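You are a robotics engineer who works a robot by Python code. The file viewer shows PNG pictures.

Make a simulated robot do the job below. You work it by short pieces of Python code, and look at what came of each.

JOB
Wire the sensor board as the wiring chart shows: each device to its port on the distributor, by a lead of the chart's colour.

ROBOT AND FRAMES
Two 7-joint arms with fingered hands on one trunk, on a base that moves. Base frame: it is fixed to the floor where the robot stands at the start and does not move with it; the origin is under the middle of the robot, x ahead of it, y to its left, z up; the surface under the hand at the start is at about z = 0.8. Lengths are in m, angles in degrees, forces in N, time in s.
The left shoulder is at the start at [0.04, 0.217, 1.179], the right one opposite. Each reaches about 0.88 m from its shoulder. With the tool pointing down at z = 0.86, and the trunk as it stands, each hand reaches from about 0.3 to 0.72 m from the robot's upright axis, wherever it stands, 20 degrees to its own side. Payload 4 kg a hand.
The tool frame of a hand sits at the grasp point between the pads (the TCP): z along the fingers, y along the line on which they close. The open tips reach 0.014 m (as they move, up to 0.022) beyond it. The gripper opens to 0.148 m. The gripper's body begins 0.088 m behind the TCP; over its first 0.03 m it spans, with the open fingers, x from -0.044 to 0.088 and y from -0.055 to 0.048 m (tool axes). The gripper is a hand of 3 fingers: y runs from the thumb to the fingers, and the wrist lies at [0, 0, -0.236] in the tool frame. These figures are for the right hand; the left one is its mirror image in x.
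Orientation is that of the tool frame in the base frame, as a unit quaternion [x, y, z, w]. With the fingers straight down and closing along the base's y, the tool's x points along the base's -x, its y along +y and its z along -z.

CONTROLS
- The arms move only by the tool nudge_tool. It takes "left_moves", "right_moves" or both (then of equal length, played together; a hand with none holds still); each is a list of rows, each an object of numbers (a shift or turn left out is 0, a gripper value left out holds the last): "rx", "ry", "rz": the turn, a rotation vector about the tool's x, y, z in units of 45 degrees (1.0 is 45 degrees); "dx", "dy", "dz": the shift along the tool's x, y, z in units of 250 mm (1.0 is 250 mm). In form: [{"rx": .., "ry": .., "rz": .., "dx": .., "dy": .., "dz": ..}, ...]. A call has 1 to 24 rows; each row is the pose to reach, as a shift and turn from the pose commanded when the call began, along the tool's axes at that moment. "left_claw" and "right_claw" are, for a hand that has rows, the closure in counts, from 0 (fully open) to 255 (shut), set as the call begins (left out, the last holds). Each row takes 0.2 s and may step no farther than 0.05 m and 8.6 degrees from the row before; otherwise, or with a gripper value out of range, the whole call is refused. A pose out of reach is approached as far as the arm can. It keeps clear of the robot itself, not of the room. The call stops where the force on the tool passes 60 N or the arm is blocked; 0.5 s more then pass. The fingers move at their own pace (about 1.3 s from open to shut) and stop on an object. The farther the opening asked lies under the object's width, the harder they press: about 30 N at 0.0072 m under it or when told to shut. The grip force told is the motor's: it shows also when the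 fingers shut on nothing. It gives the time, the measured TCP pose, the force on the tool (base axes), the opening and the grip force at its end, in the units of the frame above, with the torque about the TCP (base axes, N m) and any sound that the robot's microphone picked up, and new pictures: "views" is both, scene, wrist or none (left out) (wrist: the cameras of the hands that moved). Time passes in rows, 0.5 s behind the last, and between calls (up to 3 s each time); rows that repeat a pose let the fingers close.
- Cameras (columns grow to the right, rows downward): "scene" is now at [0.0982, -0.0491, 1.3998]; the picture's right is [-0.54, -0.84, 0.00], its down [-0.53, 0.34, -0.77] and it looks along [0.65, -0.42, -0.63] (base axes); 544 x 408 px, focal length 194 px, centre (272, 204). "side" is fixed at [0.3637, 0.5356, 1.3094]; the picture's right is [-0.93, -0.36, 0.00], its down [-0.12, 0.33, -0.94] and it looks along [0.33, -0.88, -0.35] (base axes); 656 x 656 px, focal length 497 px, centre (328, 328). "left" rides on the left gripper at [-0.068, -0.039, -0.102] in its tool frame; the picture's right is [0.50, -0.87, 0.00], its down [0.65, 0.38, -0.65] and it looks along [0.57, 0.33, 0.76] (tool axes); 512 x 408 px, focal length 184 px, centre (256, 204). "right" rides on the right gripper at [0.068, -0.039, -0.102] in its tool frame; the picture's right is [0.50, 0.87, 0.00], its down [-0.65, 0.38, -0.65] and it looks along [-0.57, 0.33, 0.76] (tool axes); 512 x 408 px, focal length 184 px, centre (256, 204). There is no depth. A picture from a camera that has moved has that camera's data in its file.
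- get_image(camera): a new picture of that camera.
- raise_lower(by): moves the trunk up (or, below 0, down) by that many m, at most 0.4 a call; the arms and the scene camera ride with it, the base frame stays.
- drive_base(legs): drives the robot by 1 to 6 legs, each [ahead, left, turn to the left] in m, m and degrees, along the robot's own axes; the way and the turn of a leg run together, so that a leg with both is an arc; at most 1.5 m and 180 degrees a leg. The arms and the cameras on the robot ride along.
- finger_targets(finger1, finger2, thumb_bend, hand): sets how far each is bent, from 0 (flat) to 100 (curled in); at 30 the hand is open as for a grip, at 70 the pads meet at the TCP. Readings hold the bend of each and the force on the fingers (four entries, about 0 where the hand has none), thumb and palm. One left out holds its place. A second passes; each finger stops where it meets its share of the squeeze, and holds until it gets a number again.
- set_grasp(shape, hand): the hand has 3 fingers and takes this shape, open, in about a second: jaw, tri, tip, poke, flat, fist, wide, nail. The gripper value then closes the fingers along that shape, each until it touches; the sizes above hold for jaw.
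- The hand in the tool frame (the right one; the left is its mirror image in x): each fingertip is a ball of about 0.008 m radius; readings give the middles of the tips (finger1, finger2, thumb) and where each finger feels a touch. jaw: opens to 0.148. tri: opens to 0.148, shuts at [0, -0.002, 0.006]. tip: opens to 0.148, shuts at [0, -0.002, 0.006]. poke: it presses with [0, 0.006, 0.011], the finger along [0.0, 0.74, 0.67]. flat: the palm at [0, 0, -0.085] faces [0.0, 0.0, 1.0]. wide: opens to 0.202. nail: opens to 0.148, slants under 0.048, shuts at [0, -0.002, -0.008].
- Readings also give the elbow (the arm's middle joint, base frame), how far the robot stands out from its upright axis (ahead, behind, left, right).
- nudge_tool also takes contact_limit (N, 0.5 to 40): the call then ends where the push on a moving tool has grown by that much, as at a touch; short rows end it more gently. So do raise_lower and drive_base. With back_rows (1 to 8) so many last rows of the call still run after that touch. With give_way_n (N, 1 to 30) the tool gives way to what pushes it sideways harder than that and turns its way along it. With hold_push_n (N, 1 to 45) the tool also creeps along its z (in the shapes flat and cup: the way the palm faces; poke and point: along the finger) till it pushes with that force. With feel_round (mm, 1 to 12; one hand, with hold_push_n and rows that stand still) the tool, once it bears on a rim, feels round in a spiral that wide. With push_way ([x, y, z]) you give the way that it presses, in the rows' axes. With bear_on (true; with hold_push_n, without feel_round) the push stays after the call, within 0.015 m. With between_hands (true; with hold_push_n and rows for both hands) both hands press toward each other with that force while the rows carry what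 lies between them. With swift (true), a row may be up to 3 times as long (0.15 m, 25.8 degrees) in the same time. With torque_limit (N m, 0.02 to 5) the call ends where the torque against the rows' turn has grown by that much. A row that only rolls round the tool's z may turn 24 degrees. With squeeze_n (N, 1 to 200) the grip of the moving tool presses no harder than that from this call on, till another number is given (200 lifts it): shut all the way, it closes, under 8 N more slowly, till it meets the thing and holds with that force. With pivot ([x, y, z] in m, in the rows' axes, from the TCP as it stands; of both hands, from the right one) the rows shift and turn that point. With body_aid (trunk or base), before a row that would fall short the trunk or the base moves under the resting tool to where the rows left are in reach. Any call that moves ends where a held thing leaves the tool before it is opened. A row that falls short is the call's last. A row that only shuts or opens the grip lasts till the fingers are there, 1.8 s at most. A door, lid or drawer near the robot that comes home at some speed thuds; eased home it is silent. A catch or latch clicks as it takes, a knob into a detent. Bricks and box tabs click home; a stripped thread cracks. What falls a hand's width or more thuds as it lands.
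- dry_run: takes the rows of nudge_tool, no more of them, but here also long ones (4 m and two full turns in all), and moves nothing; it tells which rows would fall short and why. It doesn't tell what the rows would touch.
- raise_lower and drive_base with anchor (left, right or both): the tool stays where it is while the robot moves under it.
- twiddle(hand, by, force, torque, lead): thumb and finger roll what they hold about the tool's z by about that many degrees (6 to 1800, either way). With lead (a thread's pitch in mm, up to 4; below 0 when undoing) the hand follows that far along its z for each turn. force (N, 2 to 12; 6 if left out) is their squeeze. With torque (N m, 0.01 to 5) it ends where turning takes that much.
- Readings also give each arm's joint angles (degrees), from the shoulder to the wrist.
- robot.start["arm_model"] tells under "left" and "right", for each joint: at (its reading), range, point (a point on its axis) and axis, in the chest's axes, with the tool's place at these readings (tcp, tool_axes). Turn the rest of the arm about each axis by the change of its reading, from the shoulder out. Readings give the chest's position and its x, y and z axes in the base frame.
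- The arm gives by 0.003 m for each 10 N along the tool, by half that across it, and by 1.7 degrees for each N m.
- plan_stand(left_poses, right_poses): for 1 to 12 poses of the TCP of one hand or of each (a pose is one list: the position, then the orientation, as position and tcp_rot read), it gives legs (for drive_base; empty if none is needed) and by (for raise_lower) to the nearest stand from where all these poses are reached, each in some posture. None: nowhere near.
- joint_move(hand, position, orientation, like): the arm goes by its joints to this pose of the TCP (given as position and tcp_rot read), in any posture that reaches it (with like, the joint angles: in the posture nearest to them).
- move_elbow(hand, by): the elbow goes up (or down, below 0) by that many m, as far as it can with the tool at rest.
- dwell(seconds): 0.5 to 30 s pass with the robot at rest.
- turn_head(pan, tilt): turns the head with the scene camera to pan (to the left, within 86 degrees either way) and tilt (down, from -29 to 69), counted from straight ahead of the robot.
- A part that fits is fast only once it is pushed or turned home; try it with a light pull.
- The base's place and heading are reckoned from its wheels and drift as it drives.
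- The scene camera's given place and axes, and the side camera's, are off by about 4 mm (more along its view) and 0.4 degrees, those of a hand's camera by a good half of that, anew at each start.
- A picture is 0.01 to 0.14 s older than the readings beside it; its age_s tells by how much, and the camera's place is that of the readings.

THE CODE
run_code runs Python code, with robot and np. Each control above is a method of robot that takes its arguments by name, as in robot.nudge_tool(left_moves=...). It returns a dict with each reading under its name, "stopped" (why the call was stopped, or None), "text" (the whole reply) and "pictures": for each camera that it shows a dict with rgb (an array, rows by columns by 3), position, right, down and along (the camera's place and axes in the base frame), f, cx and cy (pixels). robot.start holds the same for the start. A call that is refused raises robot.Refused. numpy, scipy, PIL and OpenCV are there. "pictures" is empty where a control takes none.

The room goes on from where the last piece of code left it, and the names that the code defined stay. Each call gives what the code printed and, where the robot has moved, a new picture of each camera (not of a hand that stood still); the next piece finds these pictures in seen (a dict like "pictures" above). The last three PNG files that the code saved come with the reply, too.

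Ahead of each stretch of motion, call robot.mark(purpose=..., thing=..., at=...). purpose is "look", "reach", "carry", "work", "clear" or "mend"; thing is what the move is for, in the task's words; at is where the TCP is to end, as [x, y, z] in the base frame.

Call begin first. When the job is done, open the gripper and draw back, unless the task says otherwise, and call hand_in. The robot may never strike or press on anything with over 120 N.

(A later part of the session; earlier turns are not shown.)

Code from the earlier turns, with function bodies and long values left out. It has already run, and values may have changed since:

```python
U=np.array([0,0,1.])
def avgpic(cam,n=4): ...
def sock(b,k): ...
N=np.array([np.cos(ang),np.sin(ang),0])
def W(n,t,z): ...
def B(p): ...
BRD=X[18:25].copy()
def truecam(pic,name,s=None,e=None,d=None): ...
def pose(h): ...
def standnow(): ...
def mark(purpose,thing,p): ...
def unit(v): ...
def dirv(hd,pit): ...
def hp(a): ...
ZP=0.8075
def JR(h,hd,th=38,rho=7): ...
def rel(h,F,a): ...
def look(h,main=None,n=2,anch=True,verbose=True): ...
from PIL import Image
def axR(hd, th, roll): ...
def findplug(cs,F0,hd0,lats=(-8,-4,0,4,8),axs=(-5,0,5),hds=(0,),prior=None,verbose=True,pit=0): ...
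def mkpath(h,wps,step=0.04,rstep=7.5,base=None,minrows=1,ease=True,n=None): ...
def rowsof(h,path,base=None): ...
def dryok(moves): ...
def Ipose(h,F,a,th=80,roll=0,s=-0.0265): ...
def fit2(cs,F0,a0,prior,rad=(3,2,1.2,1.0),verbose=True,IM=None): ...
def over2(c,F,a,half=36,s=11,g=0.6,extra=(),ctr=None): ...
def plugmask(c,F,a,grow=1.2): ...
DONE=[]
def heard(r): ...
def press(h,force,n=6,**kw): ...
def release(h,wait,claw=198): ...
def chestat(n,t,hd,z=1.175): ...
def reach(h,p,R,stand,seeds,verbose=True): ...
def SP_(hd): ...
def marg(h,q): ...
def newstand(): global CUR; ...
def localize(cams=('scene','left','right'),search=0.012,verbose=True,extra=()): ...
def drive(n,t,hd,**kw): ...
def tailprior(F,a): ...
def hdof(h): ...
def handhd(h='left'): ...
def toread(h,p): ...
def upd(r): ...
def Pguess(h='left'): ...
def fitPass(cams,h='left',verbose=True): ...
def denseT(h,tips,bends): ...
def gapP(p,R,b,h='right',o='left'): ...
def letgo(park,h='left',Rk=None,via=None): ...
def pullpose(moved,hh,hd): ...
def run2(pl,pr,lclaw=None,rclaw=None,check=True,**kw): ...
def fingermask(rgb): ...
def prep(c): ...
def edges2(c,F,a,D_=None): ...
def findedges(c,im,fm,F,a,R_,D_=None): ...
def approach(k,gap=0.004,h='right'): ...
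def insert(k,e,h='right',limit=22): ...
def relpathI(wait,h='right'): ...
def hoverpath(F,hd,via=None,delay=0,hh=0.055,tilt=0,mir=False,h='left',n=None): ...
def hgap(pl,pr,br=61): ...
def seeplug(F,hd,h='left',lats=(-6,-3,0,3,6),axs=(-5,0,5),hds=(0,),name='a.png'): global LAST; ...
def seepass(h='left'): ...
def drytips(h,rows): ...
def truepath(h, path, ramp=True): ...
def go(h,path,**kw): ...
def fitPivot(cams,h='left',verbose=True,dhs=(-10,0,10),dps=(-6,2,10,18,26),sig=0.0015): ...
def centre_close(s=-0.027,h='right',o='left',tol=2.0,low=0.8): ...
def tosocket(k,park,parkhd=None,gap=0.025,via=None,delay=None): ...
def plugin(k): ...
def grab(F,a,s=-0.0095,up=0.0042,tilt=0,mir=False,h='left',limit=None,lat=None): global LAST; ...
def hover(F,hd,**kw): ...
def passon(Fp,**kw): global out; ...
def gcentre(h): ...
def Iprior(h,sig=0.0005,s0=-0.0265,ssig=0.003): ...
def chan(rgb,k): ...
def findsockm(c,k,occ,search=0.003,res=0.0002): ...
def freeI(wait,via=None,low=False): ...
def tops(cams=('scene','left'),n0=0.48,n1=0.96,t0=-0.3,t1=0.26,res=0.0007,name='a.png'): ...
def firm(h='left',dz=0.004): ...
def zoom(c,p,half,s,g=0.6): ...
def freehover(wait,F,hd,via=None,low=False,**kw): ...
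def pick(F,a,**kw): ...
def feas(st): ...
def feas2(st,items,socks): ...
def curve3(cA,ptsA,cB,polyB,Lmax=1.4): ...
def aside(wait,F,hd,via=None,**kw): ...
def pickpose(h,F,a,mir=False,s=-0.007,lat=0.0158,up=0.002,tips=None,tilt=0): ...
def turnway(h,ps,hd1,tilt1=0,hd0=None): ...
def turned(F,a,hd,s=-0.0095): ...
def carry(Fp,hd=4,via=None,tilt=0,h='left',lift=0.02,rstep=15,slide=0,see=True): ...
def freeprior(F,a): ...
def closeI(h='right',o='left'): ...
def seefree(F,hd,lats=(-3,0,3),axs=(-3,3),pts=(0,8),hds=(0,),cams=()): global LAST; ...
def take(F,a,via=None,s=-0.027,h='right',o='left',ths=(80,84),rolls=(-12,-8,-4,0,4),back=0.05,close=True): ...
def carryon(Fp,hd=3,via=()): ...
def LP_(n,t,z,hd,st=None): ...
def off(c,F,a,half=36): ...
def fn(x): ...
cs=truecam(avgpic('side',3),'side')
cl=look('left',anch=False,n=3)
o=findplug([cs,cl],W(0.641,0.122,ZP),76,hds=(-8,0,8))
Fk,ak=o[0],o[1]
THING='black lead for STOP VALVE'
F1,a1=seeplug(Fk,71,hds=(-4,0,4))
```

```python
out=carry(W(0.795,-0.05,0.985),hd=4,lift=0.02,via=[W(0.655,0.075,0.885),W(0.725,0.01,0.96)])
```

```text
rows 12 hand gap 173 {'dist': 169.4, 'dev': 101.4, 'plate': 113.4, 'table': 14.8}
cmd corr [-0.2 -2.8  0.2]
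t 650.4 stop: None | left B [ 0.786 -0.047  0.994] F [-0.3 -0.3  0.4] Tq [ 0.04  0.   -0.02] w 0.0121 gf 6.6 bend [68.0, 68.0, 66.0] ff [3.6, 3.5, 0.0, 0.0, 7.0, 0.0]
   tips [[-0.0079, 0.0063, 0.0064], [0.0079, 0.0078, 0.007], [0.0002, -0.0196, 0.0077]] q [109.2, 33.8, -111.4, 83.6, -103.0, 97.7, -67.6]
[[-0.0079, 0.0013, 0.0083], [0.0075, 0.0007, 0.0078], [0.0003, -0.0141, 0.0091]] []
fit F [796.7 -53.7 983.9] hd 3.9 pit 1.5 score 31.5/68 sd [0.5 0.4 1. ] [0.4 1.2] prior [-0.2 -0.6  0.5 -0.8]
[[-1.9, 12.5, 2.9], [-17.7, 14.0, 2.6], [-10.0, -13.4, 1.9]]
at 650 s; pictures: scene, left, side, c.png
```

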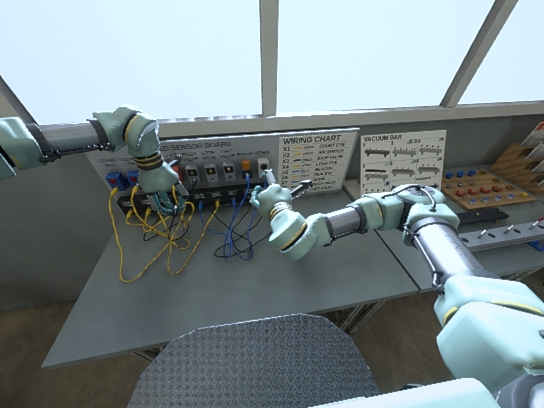

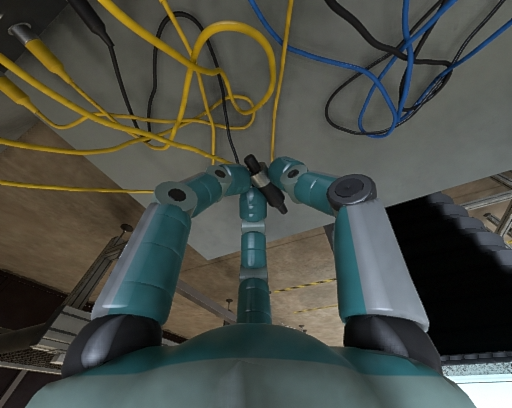

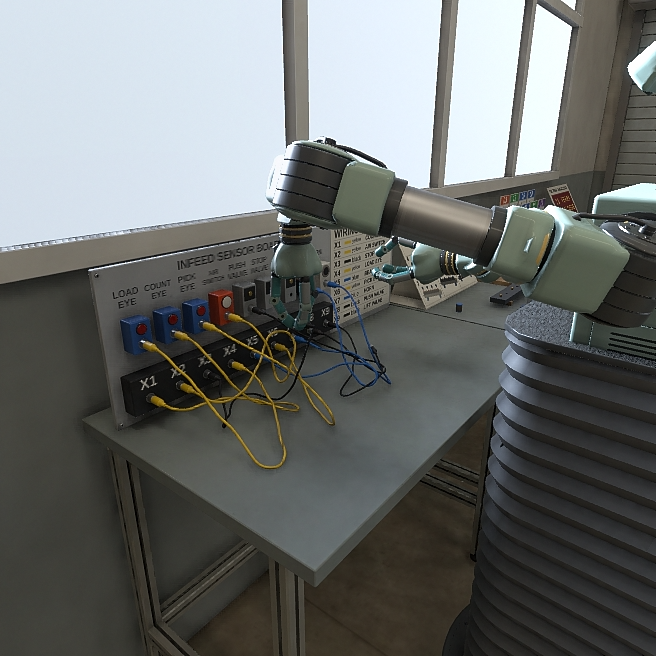

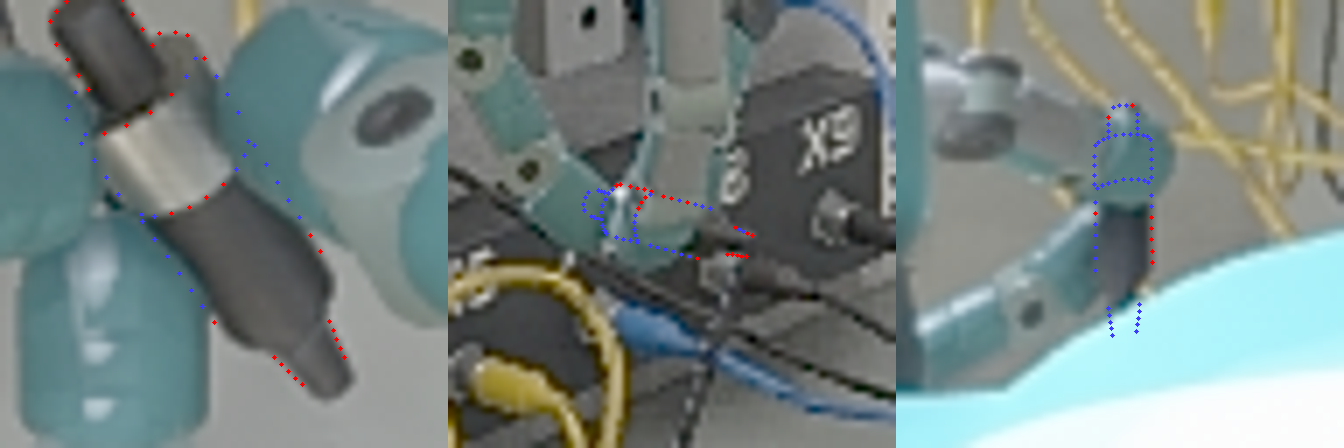

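```python
t=-0.054
ok=take(*out,via=[(W(0.745,t-0.14,1.03),axR(4,80,0)),(W(0.717,t-0.05,1.008),axR(4,80,0))],rolls=(-4,0));print(ok)
```

```text
th,roll (80, 0) rows 11 gap 5.2 (np.float64(-0.4), 42, 42)
cmd corr [-0.7  0.2  2.2]
t 652.9 stop: None | right B [ 0.763 -0.054  0.983] F [-0.2  0.8  0.3] Tq [ 0.03  0.02 -0.03] w 0.0328 gf 0.1 bend [61.0, 61.0, 61.0] ff [0.0, 0.0, 0.1, 0.1, 0.1, 0.0]
   tips [[0.0206, 0.0115, 0.0049], [-0.0212, 0.0122, 0.006], [0.0001, -0.0246, 0.007]] q [71.2, -15.8, -100.4, 89.4, 33.8, -125.0, -39.6]
fit F [793.8 -53.6 984.7] hd 5.4 pit 0.3 score 18.3/72 sd [1.4 0.6 0.5] [1.1 0.7] prior [ 0.2  0.8 -0.  -0.5]
[[-27.0, -18.9, -12.7], [-24.8, 22.9, -13.6], [-19.7, 1.4, 22.8]] mean [-23.8   1.8  -0.4]
t 653.4 stop: None | right B [ 0.761 -0.057  0.983] F [0.3 1.  0.3] Tq [-0.   -0.03  0.03] w 0.0328 gf 0.1 bend [61.0, 61.0, 61.0] ff [0.0, 0.1, 0.0, 0.0, 0.0, 0.0]
   tips [[0.0206, 0.0115, 0.0049], [-0.0212, 0.0122, 0.006], [0.0001, -0.0246, 0.007]] q [70.9, -15.3, -100.1, 90.4, 33.9, -125.9, -39.6]
fit F [790.2 -53.2 983.4] hd 6.5 pit 14.3 score 20.4/78 sd [1.4 0.4 0.5] [0.9 1.2] prior [-0.3  0.4  1.3  1.6]
[[-28.9, -22.2, -3.8], [-26.3, 19.5, -5.4], [-12.8, -2.0, 28.8]] mean [-22.7  -1.6   7.3]
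t 654.4 stop: None | right B [ 0.758 -0.056  0.976] F [ 0.8 -0.3 -0.3] Tq [ 0.01 -0.02 -0.02] w 0.0328 gf 0.1 bend [61.0, 61.0, 61.0] ff [0.0, 0.0, 0.1, 0.0, 0.0, 0.0]
   tips [[0.0206, 0.0115, 0.0049], [-0.0212, 0.0122, 0.006], [0.0001, -0.0246, 0.007]] q [69.9, -15.6, -100.9, 89.9, 33.1, -126.0, -39.1]
fit F [794.1 -54.2 984.4] hd 4.8 pit 0.4 score 21.3/72 sd [1.5 0.6 0.5] [1.2 0.6] prior [ 0.2  0.9  0.2 -0.5]
[[-33.3, -20.5, -19.9], [-31.7, 21.3, -20.9], [-26.1, -0.0, 15.5]] mean [-30.4   0.3  -7.6]
not closed
False
at 654 s; pictures: scene, right, side, a.png
```

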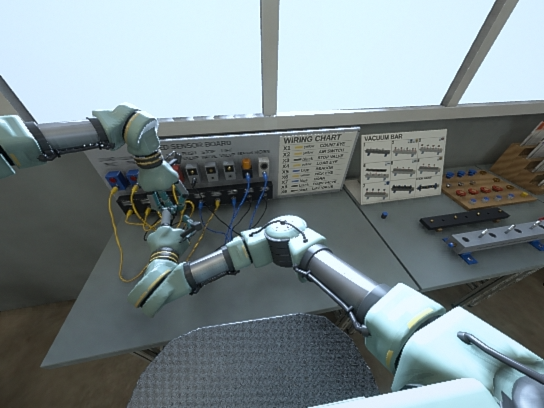

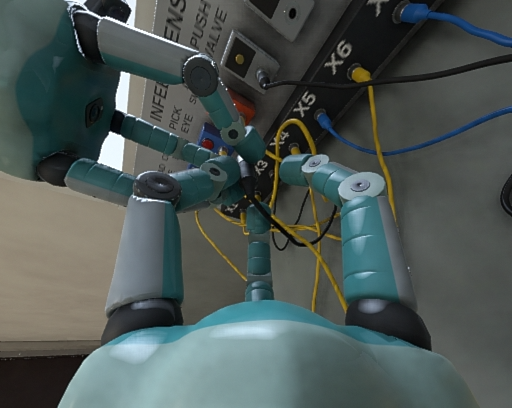

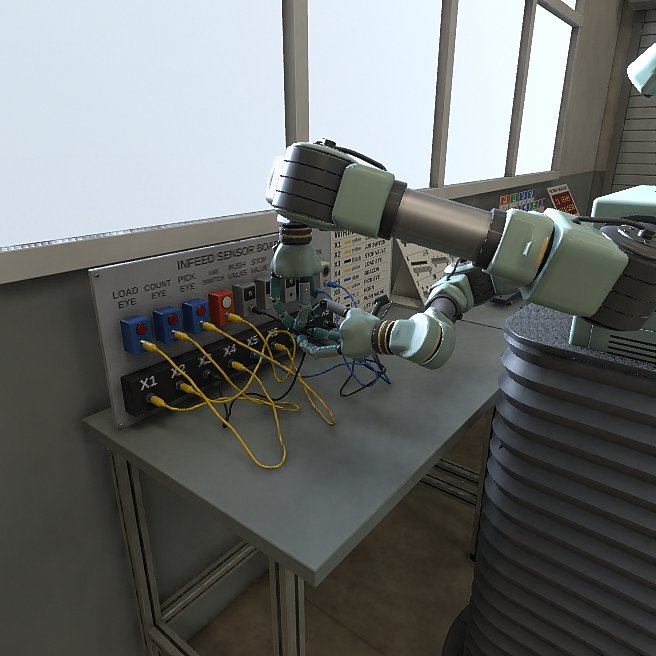

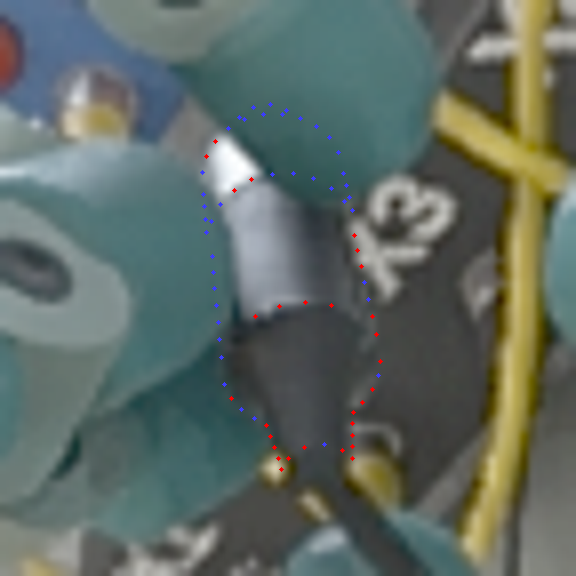

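```python
cl=look('left',anch=False,n=2);cr=look('right',anch=False,n=2)
Fm=W(0.7952,-0.0538,0.9843);am=dirv(4.5,0.8)
def prm(F,a):return np.r_[(F-Fm)/0.0015,(a-am)/0.05]
F8,a8,sc_=fit2([cl,cr],Fm,am,prm,rad=(2,1.2,1.0))
m=rel('right',F8,a8).mean(0)+[0,0,0.8];print(m)
Image.fromarray(np.hstack([over2(c,F8,a8,36,7,0.5) for c in(cl,cr)])).save('a.png')
if np.linalg.norm(F8-Fm)<0.003 and abs(hp(a8)[1]-0.8)<4:
    p,R=pose('right');l=unit(np.cross(U,a8));d=-1e-3*((m[0]+27)*a8+m[1]*l+m[2]*np.cross(a8,l));print(B(d)*1e3,gapP(p+d,R,61),gapP(p+d,R,67.5))
    mark('mend',THING,p+d);r=go('right',mkpath('right',[(p+d,R)],step=0.006,ease=False))
    m=rel('right',F8,a8).mean(0)+[0,0,0.8];print(m)
    if np.abs(m[1:]).max()<2 and abs(m[0]+27)<2.5:
        mark('reach',THING,p+d);print(closeI())
```

```text
fit F [795.9 -52.6 983.7] hd 5.0 pit 0.8 score 41.3/140 sd [0.2 0.1 0.3] [0.4 0.5] prior [ 0.7  0.6 -0.4  0.   0.2 -0. ]
[-32.333  -1.067  -6.733]
[5.128 1.521 6.805] (np.float64(4.6), 42, 42) (np.float64(-1.6), 42, 42)
cmd corr [0.2 1.1 0.9]
t 655.1 stop: None | right B [ 0.763 -0.055  0.982] F [-0.3 -0.1  0.1] Tq [0.   0.   0.01] w 0.0328 gf 0.2 bend [61.0, 61.0, 61.0] ff [0.0, 0.1, 0.1, 0.0, 0.0, 0.1]
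   tips [[0.0206, 0.0115, 0.0049], [-0.0212, 0.0122, 0.006], [0.0001, -0.0246, 0.007]] q [71.0, -15.9, -100.3, 89.1, 33.5, -124.8, -39.9]
[-32.333  -1.067  -6.733]
at 655 s; pictures: scene, right, side, a.png
```

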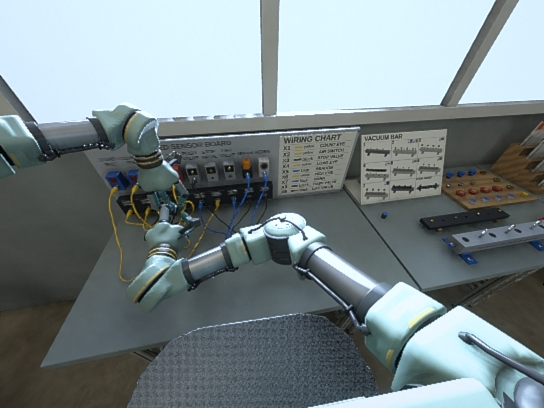

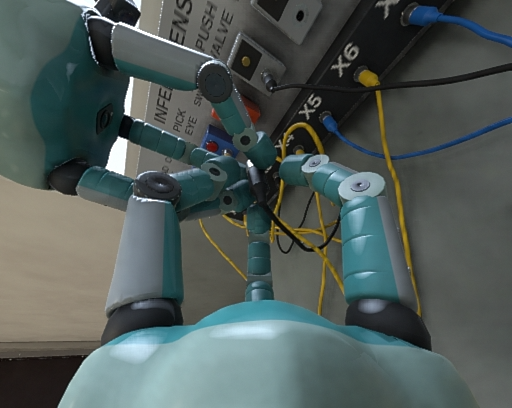

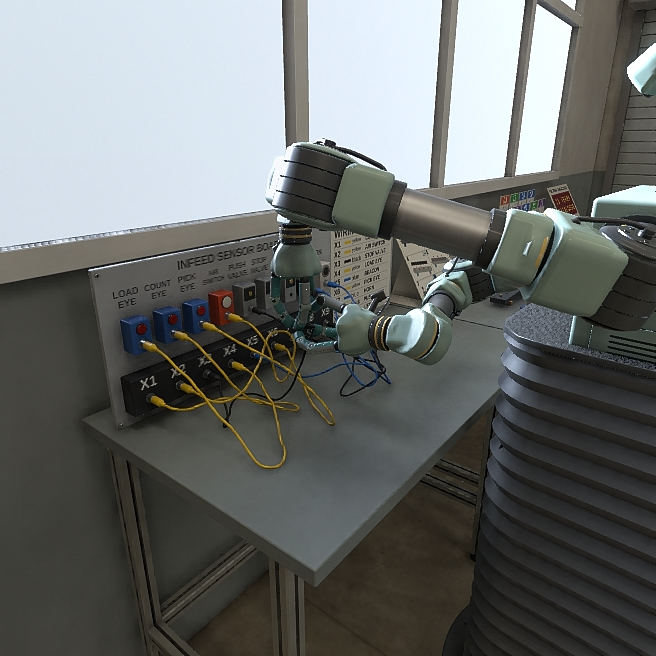

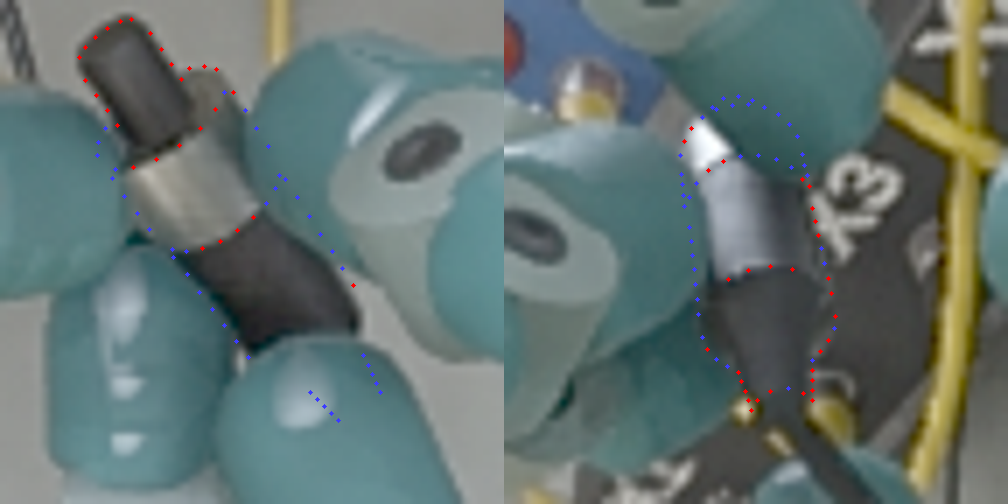

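```python
cr=look('right',anch=False,n=2);cl=look('left',anch=False,n=1)
Fm,am=F8,a8
F9,a9,sc_=fit2([cl,cr],Fm,am,prm,rad=(2,1.2,1.0))
m=rel('right',F9,a9).mean(0)+[0,0,0.8];print(m)
Image.fromarray(np.hstack([over2(c,F9,a9,36,7,0.5) for c in(cl,cr)])).save('a.png')
if np.abs(m[1:]).max()<2.2 and abs(m[0]+27)<2.5:
    mark('reach',THING,pose('right')[0]);print(closeI())
```

```text
fit F [795.9 -52.4 983.4] hd 4.1 pit 1.1 score 41.3/140 sd [0.2 0.1 0.2] [0.4 0.5] prior [ 0.   0.1 -0.2 -0.1 -0.3  0.1]
[-25.933   1.267   0.233]
t 656.6 stop: None | right B [ 0.763 -0.054  0.982] F [-0.7  0.9  0.1] Tq [-0.03 -0.01  0.05] w 0.0115 gf 17.2 bend [67.0, 68.0, 66.0] ff [8.5, 8.1, 0.0, 0.0, 8.1, 0.0]
   tips [[0.0112, 0.0058, 0.0061], [-0.0087, 0.0053, 0.0068], [0.0005, -0.0152, 0.006]] q [71.0, -15.9, -100.4, 89.1, 33.5, -124.8, -39.9]
[[0.0071, 0.0021, 0.0047], [-0.0066, 0.0019, 0.008], [0.0008, -0.0097, 0.0057]]
t 656.6 stop: None | left B [ 0.785 -0.047  0.994] F [-0.4 -0.3  1.8] Tq [ 0.01  0.01 -0.04] w 0.012 gf 9.1 bend [68.0, 69.0, 66.0] ff [3.2, 8.4, 0.0, 0.0, 7.4, 0.1]
   tips [[-0.0091, 0.0062, 0.007], [0.0081, 0.0059, 0.006], [0.0002, -0.0196, 0.0077]] q [109.6, 33.6, -111.4, 83.4, -102.9, 98.1, -67.7]
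tip radii [12.6 10.2 15.2]
False
at 657 s; pictures: scene, right, side, a.png
```

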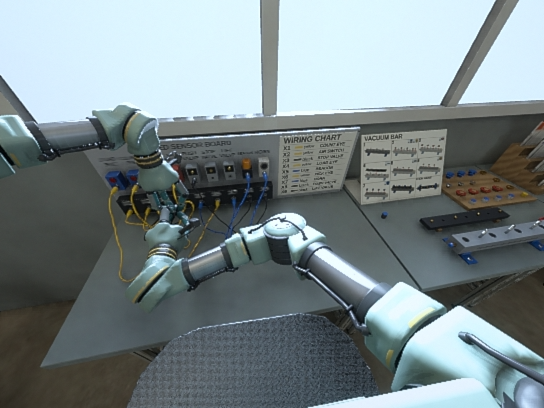

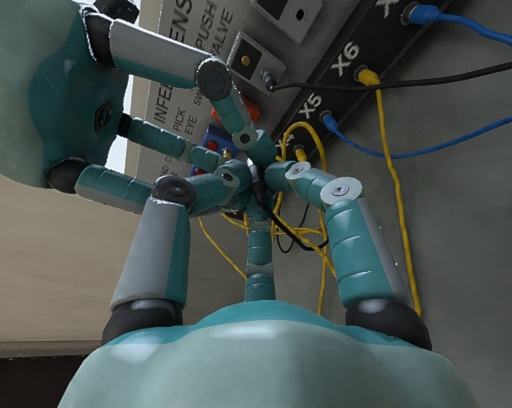

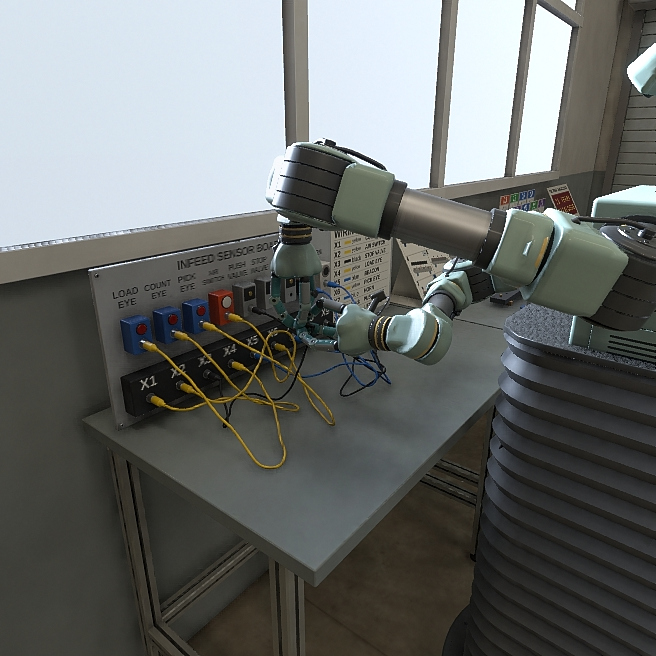

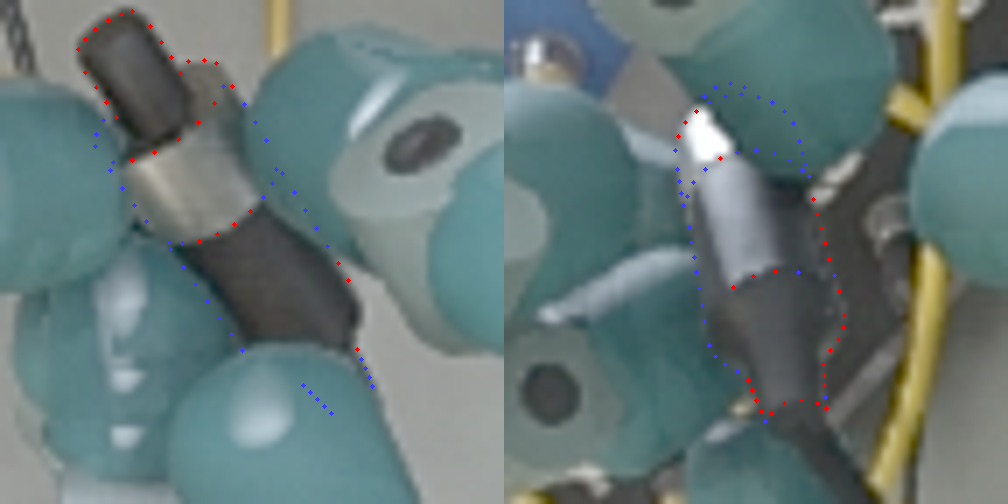

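```python
cr=look('right',anch=False,n=2);cl=look('left',anch=False,n=2)
F9b,a9b,sc_=fit2([cl,cr],F9,a9,prm,rad=(2,1.2,1.0));print(rel('right',F9b,a9b).tolist())
Image.fromarray(np.hstack([over2(c,F9b,a9b,45,7,0.5) for c in(cl,cr)])).save('a.png')
```

```text
fit F [796.  -53.3 983.7] hd 3.1 pit -0.1 score 32.9/140 sd [0.2 0.1 0.2] [0.5 0.6] prior [-0.1 -0.5  0.  -0.2 -0.7 -0.3]
[[-26.8, -9.4, -7.7], [-26.3, 10.5, -7.4], [-24.4, 1.4, 13.1]]
at 657 s; pictures: a.png
```

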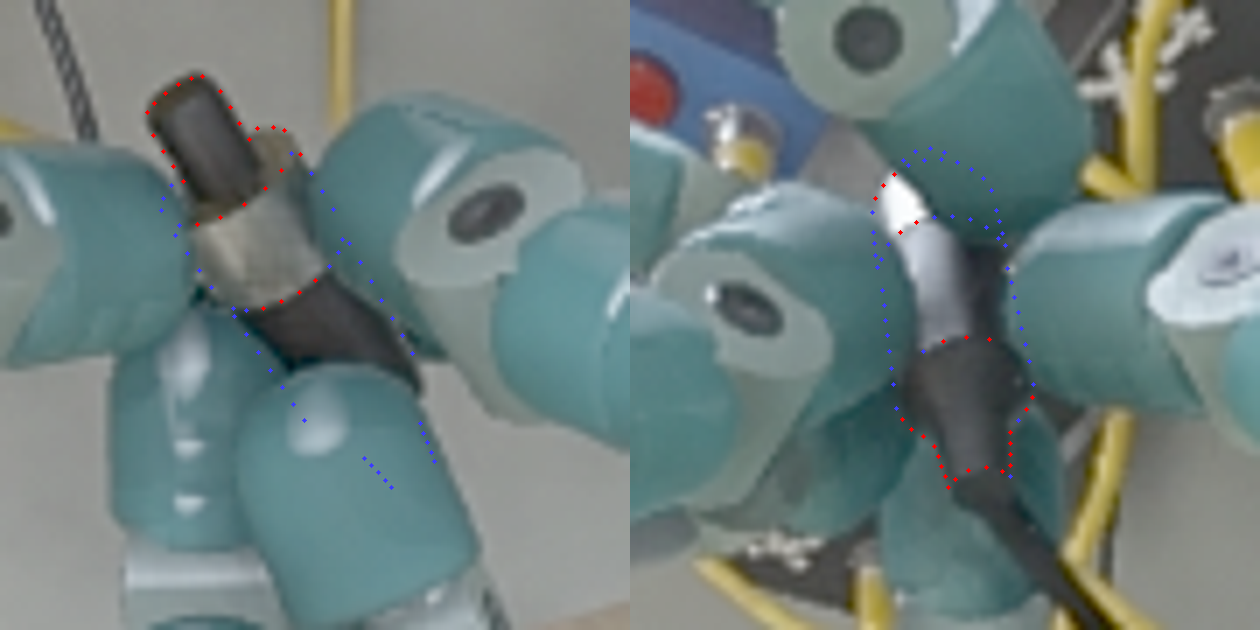

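```python
e=tosocket('STOP',W(0.74,0.01,1.13),via=[(W(0.80,-0.115,0.988),axR(2,80,0))]);print(e)
```

```text
t 659.3 stop: None | left B [ 0.793 -0.043  1.023] F [-0.1  0.6  0.2] Tq [-0.01  0.01  0.  ] w 0.0241 gf 0.1 bend [69.0, 69.0, 57.0] ff [0.0, 0.1, 0.0, 0.0, 0.0, 0.0]
   tips [[-0.0079, 0.0047, 0.0058], [0.0078, 0.0052, 0.0061], [0.0001, -0.0334, 0.0059]] q [112.5, 32.7, -111.8, 79.8, -101.6, 101.5, -72.3]
fit F [794.8 -53.5 982.9] hd 4.1 pit -3.5 score 25.8/72 sd [0.8 0.3 0.3] [0.6 0.5] prior [ 0.3 -0.1  0.5]
  in tool: F [ 2.3 -3.9 30.7] a [-0.006 -0.066  0.998] tip [ 2.2 -4.5 40.3]
cmd corr [-0.  -1.4 -1. ]
delay 2 gap 38 {'dist': 72.3, 'dev': 45.6, 'plate': 85.6, 'table': 128.0}
t 661.5 stop: None | left B [0.741 0.01  1.129] F [-0.4  0.4 -0.6] Tq [-0.02 -0.01  0.  ] w 0.0233 gf 0.0 bend [69.0, 69.0, 57.0] ff [0.1, 0.0, 0.0, 0.0, 0.1, 0.0]
   tips [[-0.0087, 0.0052, 0.0063], [0.0078, 0.0052, 0.0061], [-0.0001, -0.0326, 0.0065]] q [127.6, 39.8, -114.9, 85.6, -100.4, 114.2, -80.8]
t 661.5 stop: None | right B [ 0.894 -0.154  0.968] F [-0.6  0.8  0.3] Tq [ 0.   -0.01  0.  ] w 0.012 gf 17.8 bend [68.0, 69.0, 66.0] ff [17.3, 16.8, 0.1, 0.0, 18.2, 0.0]
   tips [[0.0101, 0.0071, 0.0051], [-0.0085, 0.0056, 0.0052], [0.0002, -0.0142, 0.0052]] q [78.5, -6.2, -109.5, 76.5, 24.2, -99.7, -39.6]
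fit F [ 925.7 -154.1  969.2] hd 1.0 pit -0.4 score 26.2/72 sd [0.8 0.2 0.3] [0.6 0.5] prior [-0.5 -1.1  0.5]
  in tool: F [ 1.3 -3.3 30.6] a [-0.022 -0.057  0.998] tip [ 1.1 -3.8 40.2]
anchor STOP(0.96 0.8 -1.0) LIFT(0.99 1.4 -1.0) shift [-0.3 -0.9  1.1]
tip-socket [-23.9  -0.   -0. ] hd,pit [ 1.  -0.4]
[-23.869  -0.03   -0.048]
at 662 s; pictures: scene, right, left, side, c.png, b.png
```

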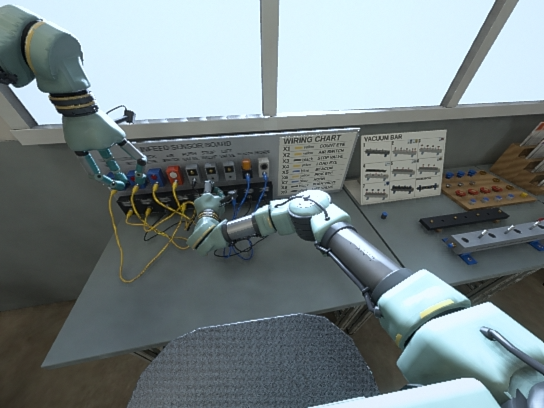

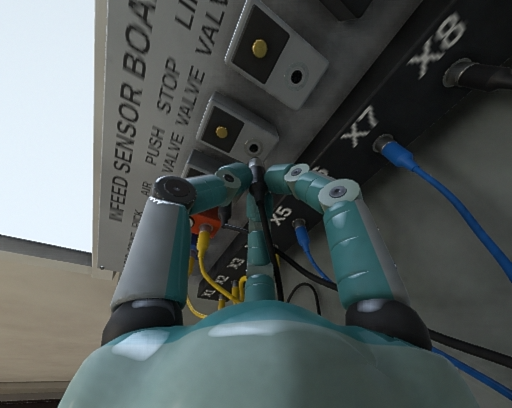

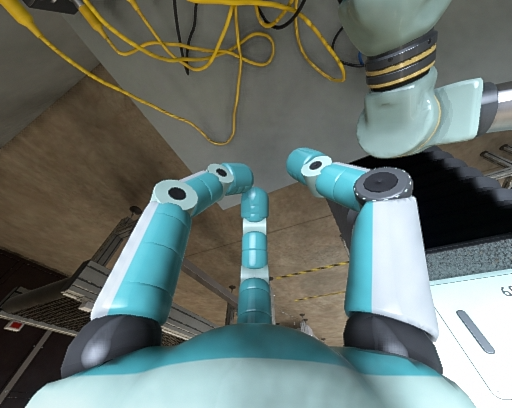

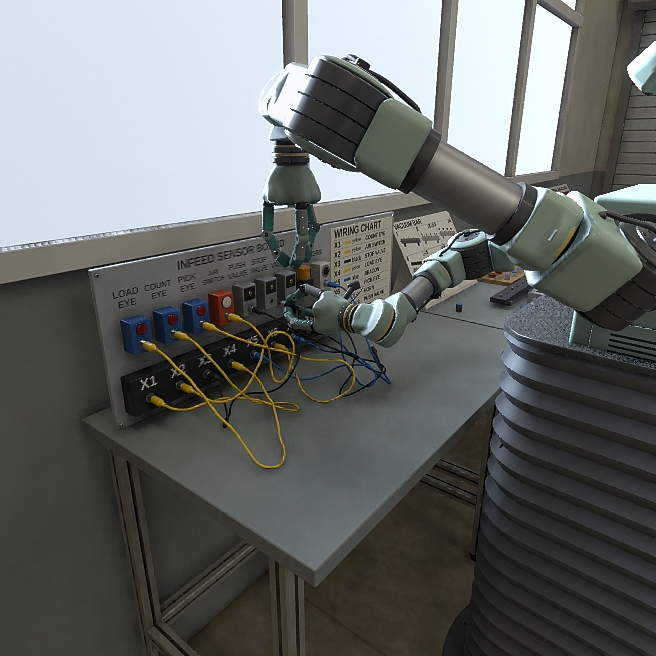

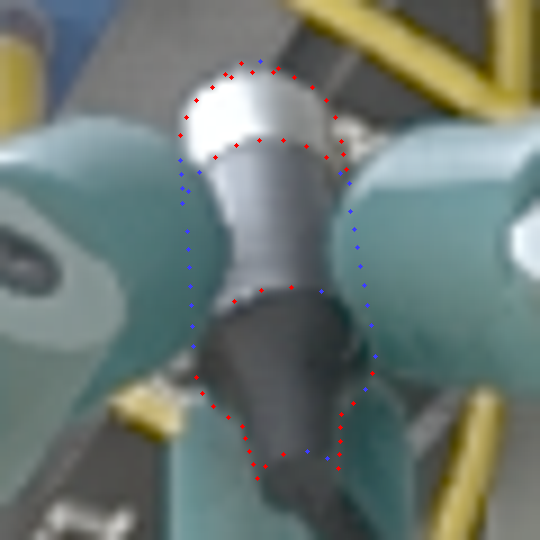

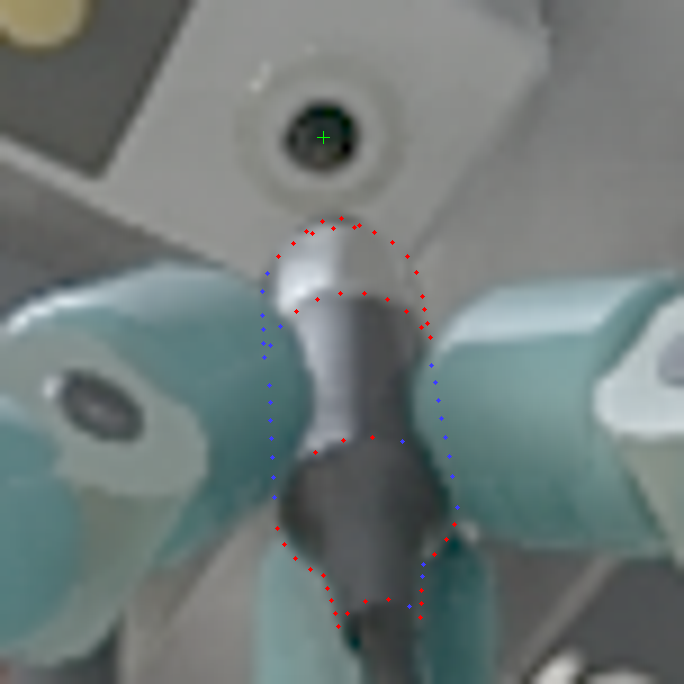

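```python
print(plugin('STOP'),DONE)
```

```text
t 662.7 stop: None | right B [ 0.912 -0.152  0.968] F [-0.7  0.7  0.3] Tq [-0.02  0.02 -0.03] w 0.0119 gf 17.5 bend [68.0, 69.0, 66.0] ff [17.0, 16.7, 0.1, 0.1, 18.0, 0.1]
   tips [[0.0101, 0.0071, 0.0051], [-0.0093, 0.0044, 0.0042], [0.0002, -0.0142, 0.0052]] q [78.9, -8.1, -110.1, 70.3, 23.7, -95.1, -40.8]
anchor LIFT(0.97 0.6 0.8) shift [-0.2 -0.5 -0.6]
tip-socket [-4.3 -0.5 -0.2] hd,pit [-0.2 -0.4]
t 665.0 stop: None | right B [ 0.929 -0.15   0.969] F [-17.1  -3.   -1. ] Tq [-0.01 -0.01 -0.04] w 0.0124 gf 24.9 bend [68.0, 70.0, 66.0] ff [27.5, 24.9, 0.0, 0.1, 26.7, 0.1]
   tips [[0.0101, 0.0071, 0.0051], [-0.0084, 0.0065, 0.0052], [0.0002, -0.0142, 0.0052]] q [79.2, -10.0, -111.3, 63.8, 22.5, -88.7, -42.4]
['heard: snap']
anchor STOP(0.78 0.6 -1.8) LIFT(0.99 0.8 0.0) shift [ 0.1 -0.5  1.6]
tip-socket [11.6  1.5  1.7] hd,pit [-0.1 -0.4]
True ['X1', 'X3', 'X4', 'COUNT', 'X2', 'AIR', 'LOAD', 'X5', 'X7', 'X9', 'HORN', 'X8', 'BEACON', 'PICK', 'X6', 'PUSH', 'STOP']
at 665 s; pictures: scene, right, side, a.png, b.png
```

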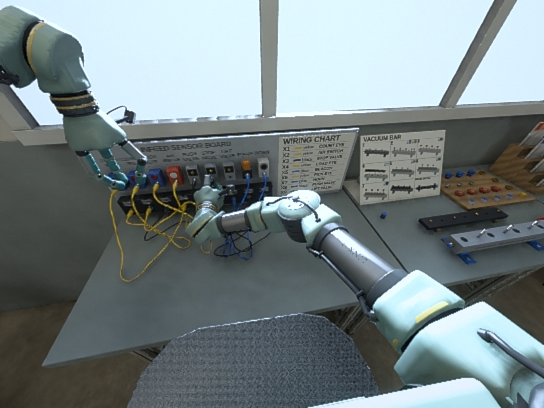

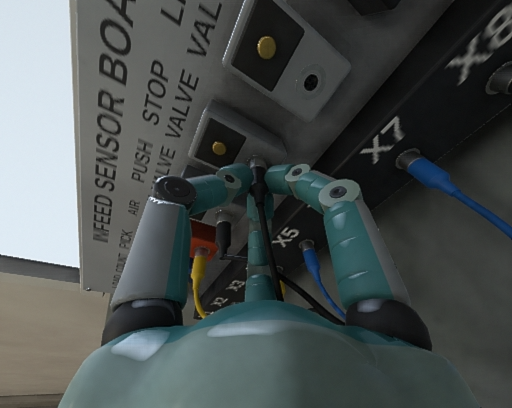

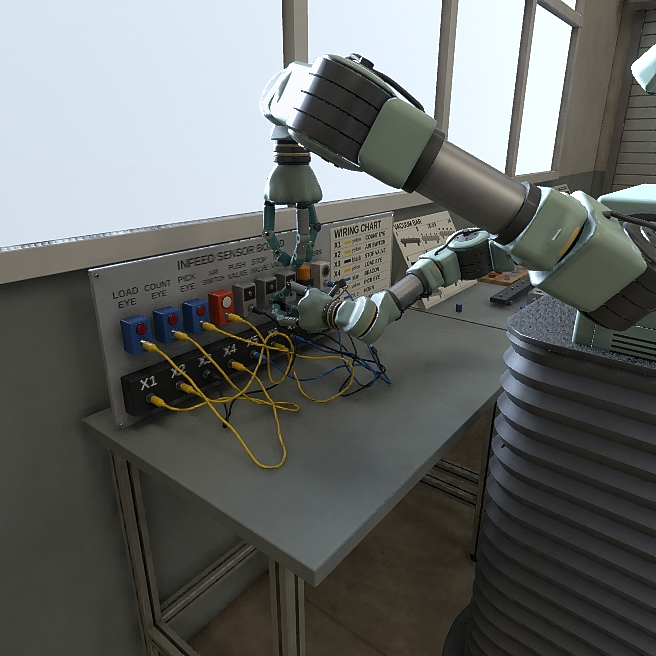

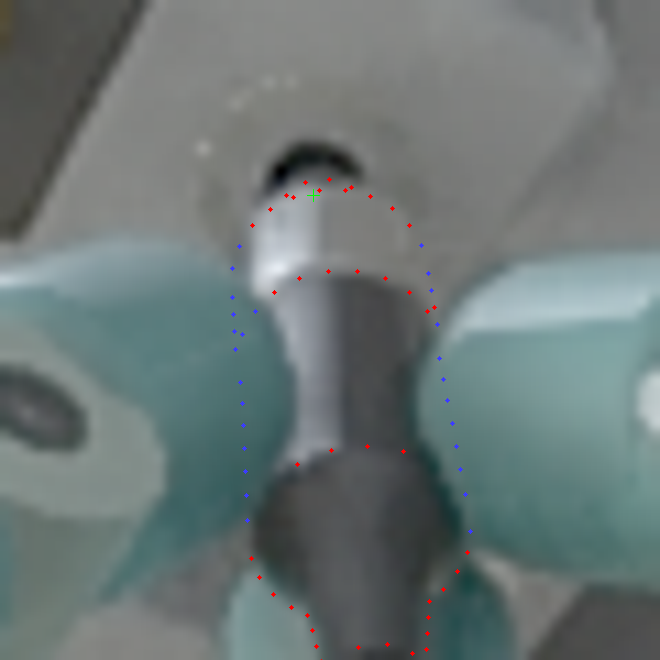

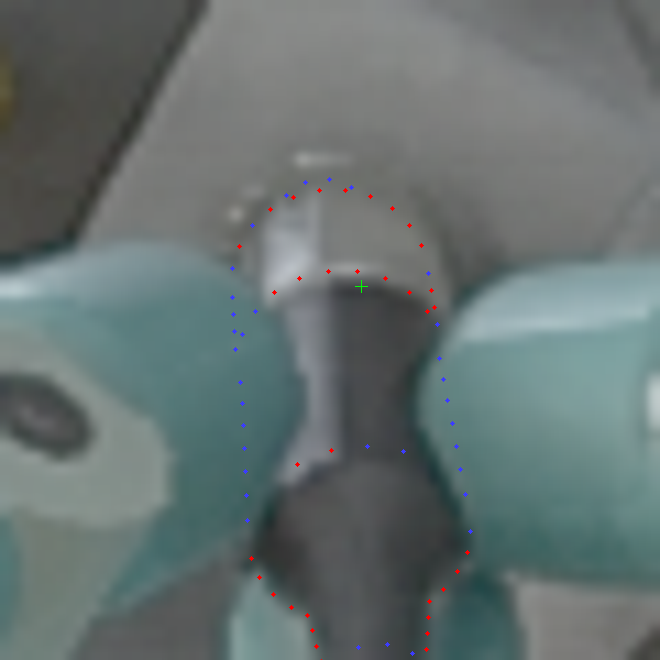

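```python
tops(('side','scene'),0.55,0.98,-0.62,0.05,0.0007,'b.png')
cs=truecam(avgpic('side',4),'side')
Image.fromarray(zoom(cs,W(0.76,-0.33,0.82),70,8,0.6)).save('a.png')
c0_=truecam(seen['right'],'right') if False else None
```

```text
at 665 s; pictures: b.png, a.png
```

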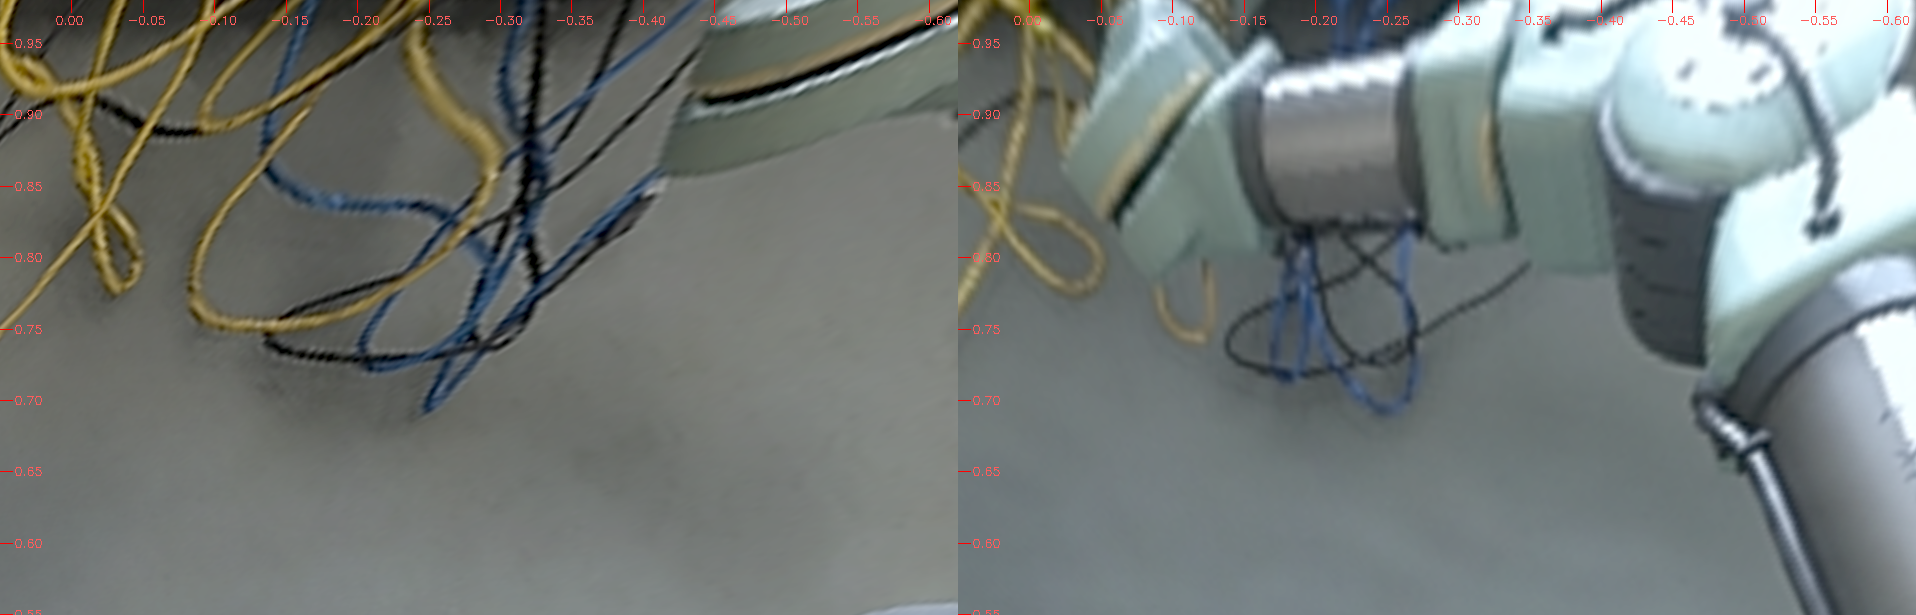

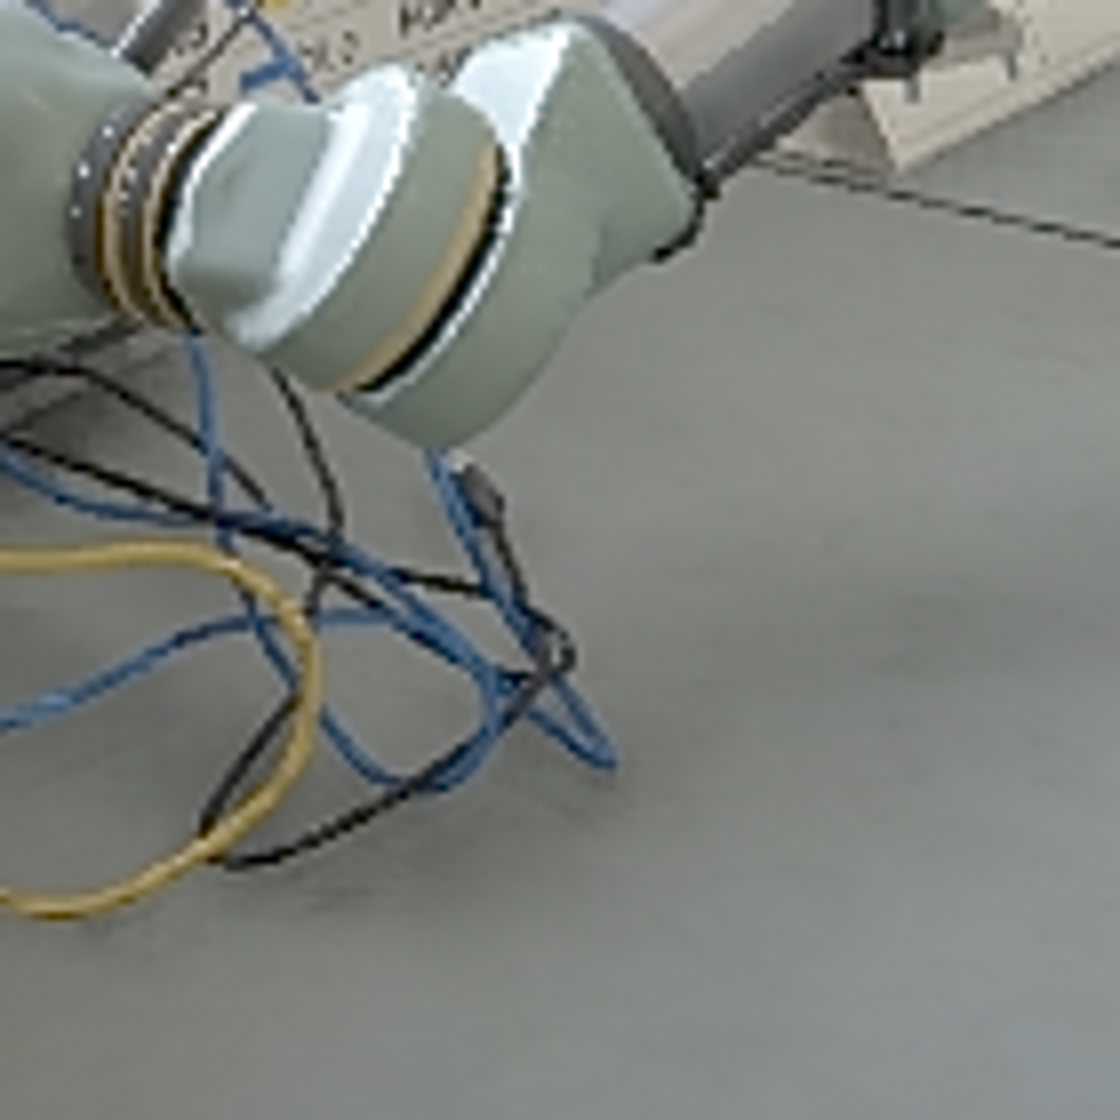

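```python
print(B(standnow()[0]),hp(standnow()[1][:,0]))
for st in [(0.215,-0.242,-2.6,1.164),(0.215,-0.25,-12,1.164),(0.215,-0.27,-14,1.164),(0.213,-0.29,-12,1.164),(0.213,-0.29,-15,1.164),(0.213,-0.31,-10,1.164),(0.213,-0.31,-14,1.164),(0.213,-0.33,-7,1.164),(0.213,-0.35,-3,1.164),(0.213,-0.37,-3,1.164)]:
    feas2(st,{'K3b':(0.85,-0.41,-40,0)},['LIFT'])
```

```text
[ 0.212 -0.24   1.167] (np.float64(-2.628695138316771), np.float64(-0.08594370149853209))
(0.215, -0.242, -2.6, 1.164) K3b:--(0.698) LIFT:28
(0.215, -0.25, -12, 1.164) K3b:--(0.658) LIFT:15
(0.215, -0.27, -14, 1.164) K3b:11(0.640) LIFT:9
(0.213, -0.29, -12, 1.164) K3b:12(0.640) LIFT:8
(0.213, -0.29, -15, 1.164) K3b:23(0.628) LIFT:4
(0.213, -0.31, -10, 1.164) K3b:14(0.638) LIFT:7
(0.213, -0.31, -14, 1.164) K3b:27(0.623) LIFT:2
(0.213, -0.33, -7, 1.164) K3b:11(0.641) LIFT:7
(0.213, -0.35, -3, 1.164) K3b:--(0.647) LIFT:9
(0.213, -0.37, -3, 1.164) K3b:12(0.640) LIFT:5
at 665 s; pictures: none, as the robot has not moved
```

```python
def mapped(st,p,R):
    c1,R1=chestat(*st);c0,R0=chestat(0.212,-0.24,-2.63,1.167);M=R0@R1.T
    return c0+M@(p-c1),M@R
def dryseq(h,st,seq):
    w=[mapped(st,p,R) for p,R in seq]
    rows=rowsof(h,w);r=robot.dry_run(**{h+'_moves':rows});return r['text']
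Sl=sock(BRD,'LIFT');print(B(Sl))
for st in [(0.215,-0.275,-14,1.167),(0.213,-0.29,-14,1.167)]:
    seq=[(W(0.76,-0.55,1.05),axR(-5,80,0)),(W(0.74,-0.40,1.03),axR(0,80,0)),Ipose('right',W(0.80,-0.27,0.99),dirv(0,0)),Ipose('right',Sl-0.05*N,N),Ipose('right',Sl+0.004*N,N)]
    print(st,dryseq('right',st,seq)[:700])
    pg,Rg=pickpose('left',W(0.85,-0.41,ZP),dirv(-40,0),s=-0.0095,lat=0.018)
    seq=[(W(0.76,-0.2,1.08),JR('left',-10,0,0)),(W(0.80,-0.36,1.0),JR('left',-35,0,0)),(pg+0.05*U,Rg),(pg,Rg),(W(0.80,-0.37,0.92),JR('left',-25,0,0)),(W(0.792,-0.265,1.0),JR('left',0,0,0))]
    print(st,dryseq('left',st,seq)[:700])
```

```text
[ 0.959 -0.221  0.97 ]
(0.215, -0.275, -14, 1.167) every row is in reach
right fingertips at the last pose, as now bent (base frame): [[0.863, -0.328, 0.963], [0.865, -0.31, 0.964], [0.867, -0.318, 0.984]]
(0.215, -0.275, -14, 1.167) left hand would fall short: row 4, 5, 6 (row 4: the arm would meet the other arm; short by 0.027 m and 0.0 degrees; another posture of the arm reaches the last pose; with body_aid the robot looks for a place from which the rows are in reach)
left fingertips at the last pose, as now bent (base frame): [[0.722, -0.343, 0.995], [0.705, -0.341, 0.995], [0.71, -0.379, 0.995]]
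(0.213, -0.29, -14, 1.167) every row is in reach
right fingertips at the last pose, as now bent (base frame): [[0.866, -0.313, 0.963], [0.868, -0.295, 0.964], [0.871, -0.303, 0.984]]
(0.213, -0.29, -14, 1.167) left hand would fall short: row 4, 5, 6 (row 4: the arm would meet the other arm; short by 0.03 m and 0.0 degrees; another posture of the arm reaches the last pose; with body_aid the robot looks for a place from which the rows are in reach)
left fingertips at the last pose, as now bent (base frame): [[0.726, -0.328, 0.995], [0.709, -0.327, 0.995], [0.713, -0.364, 0.995]]
at 665 s; pictures: scene, side
```

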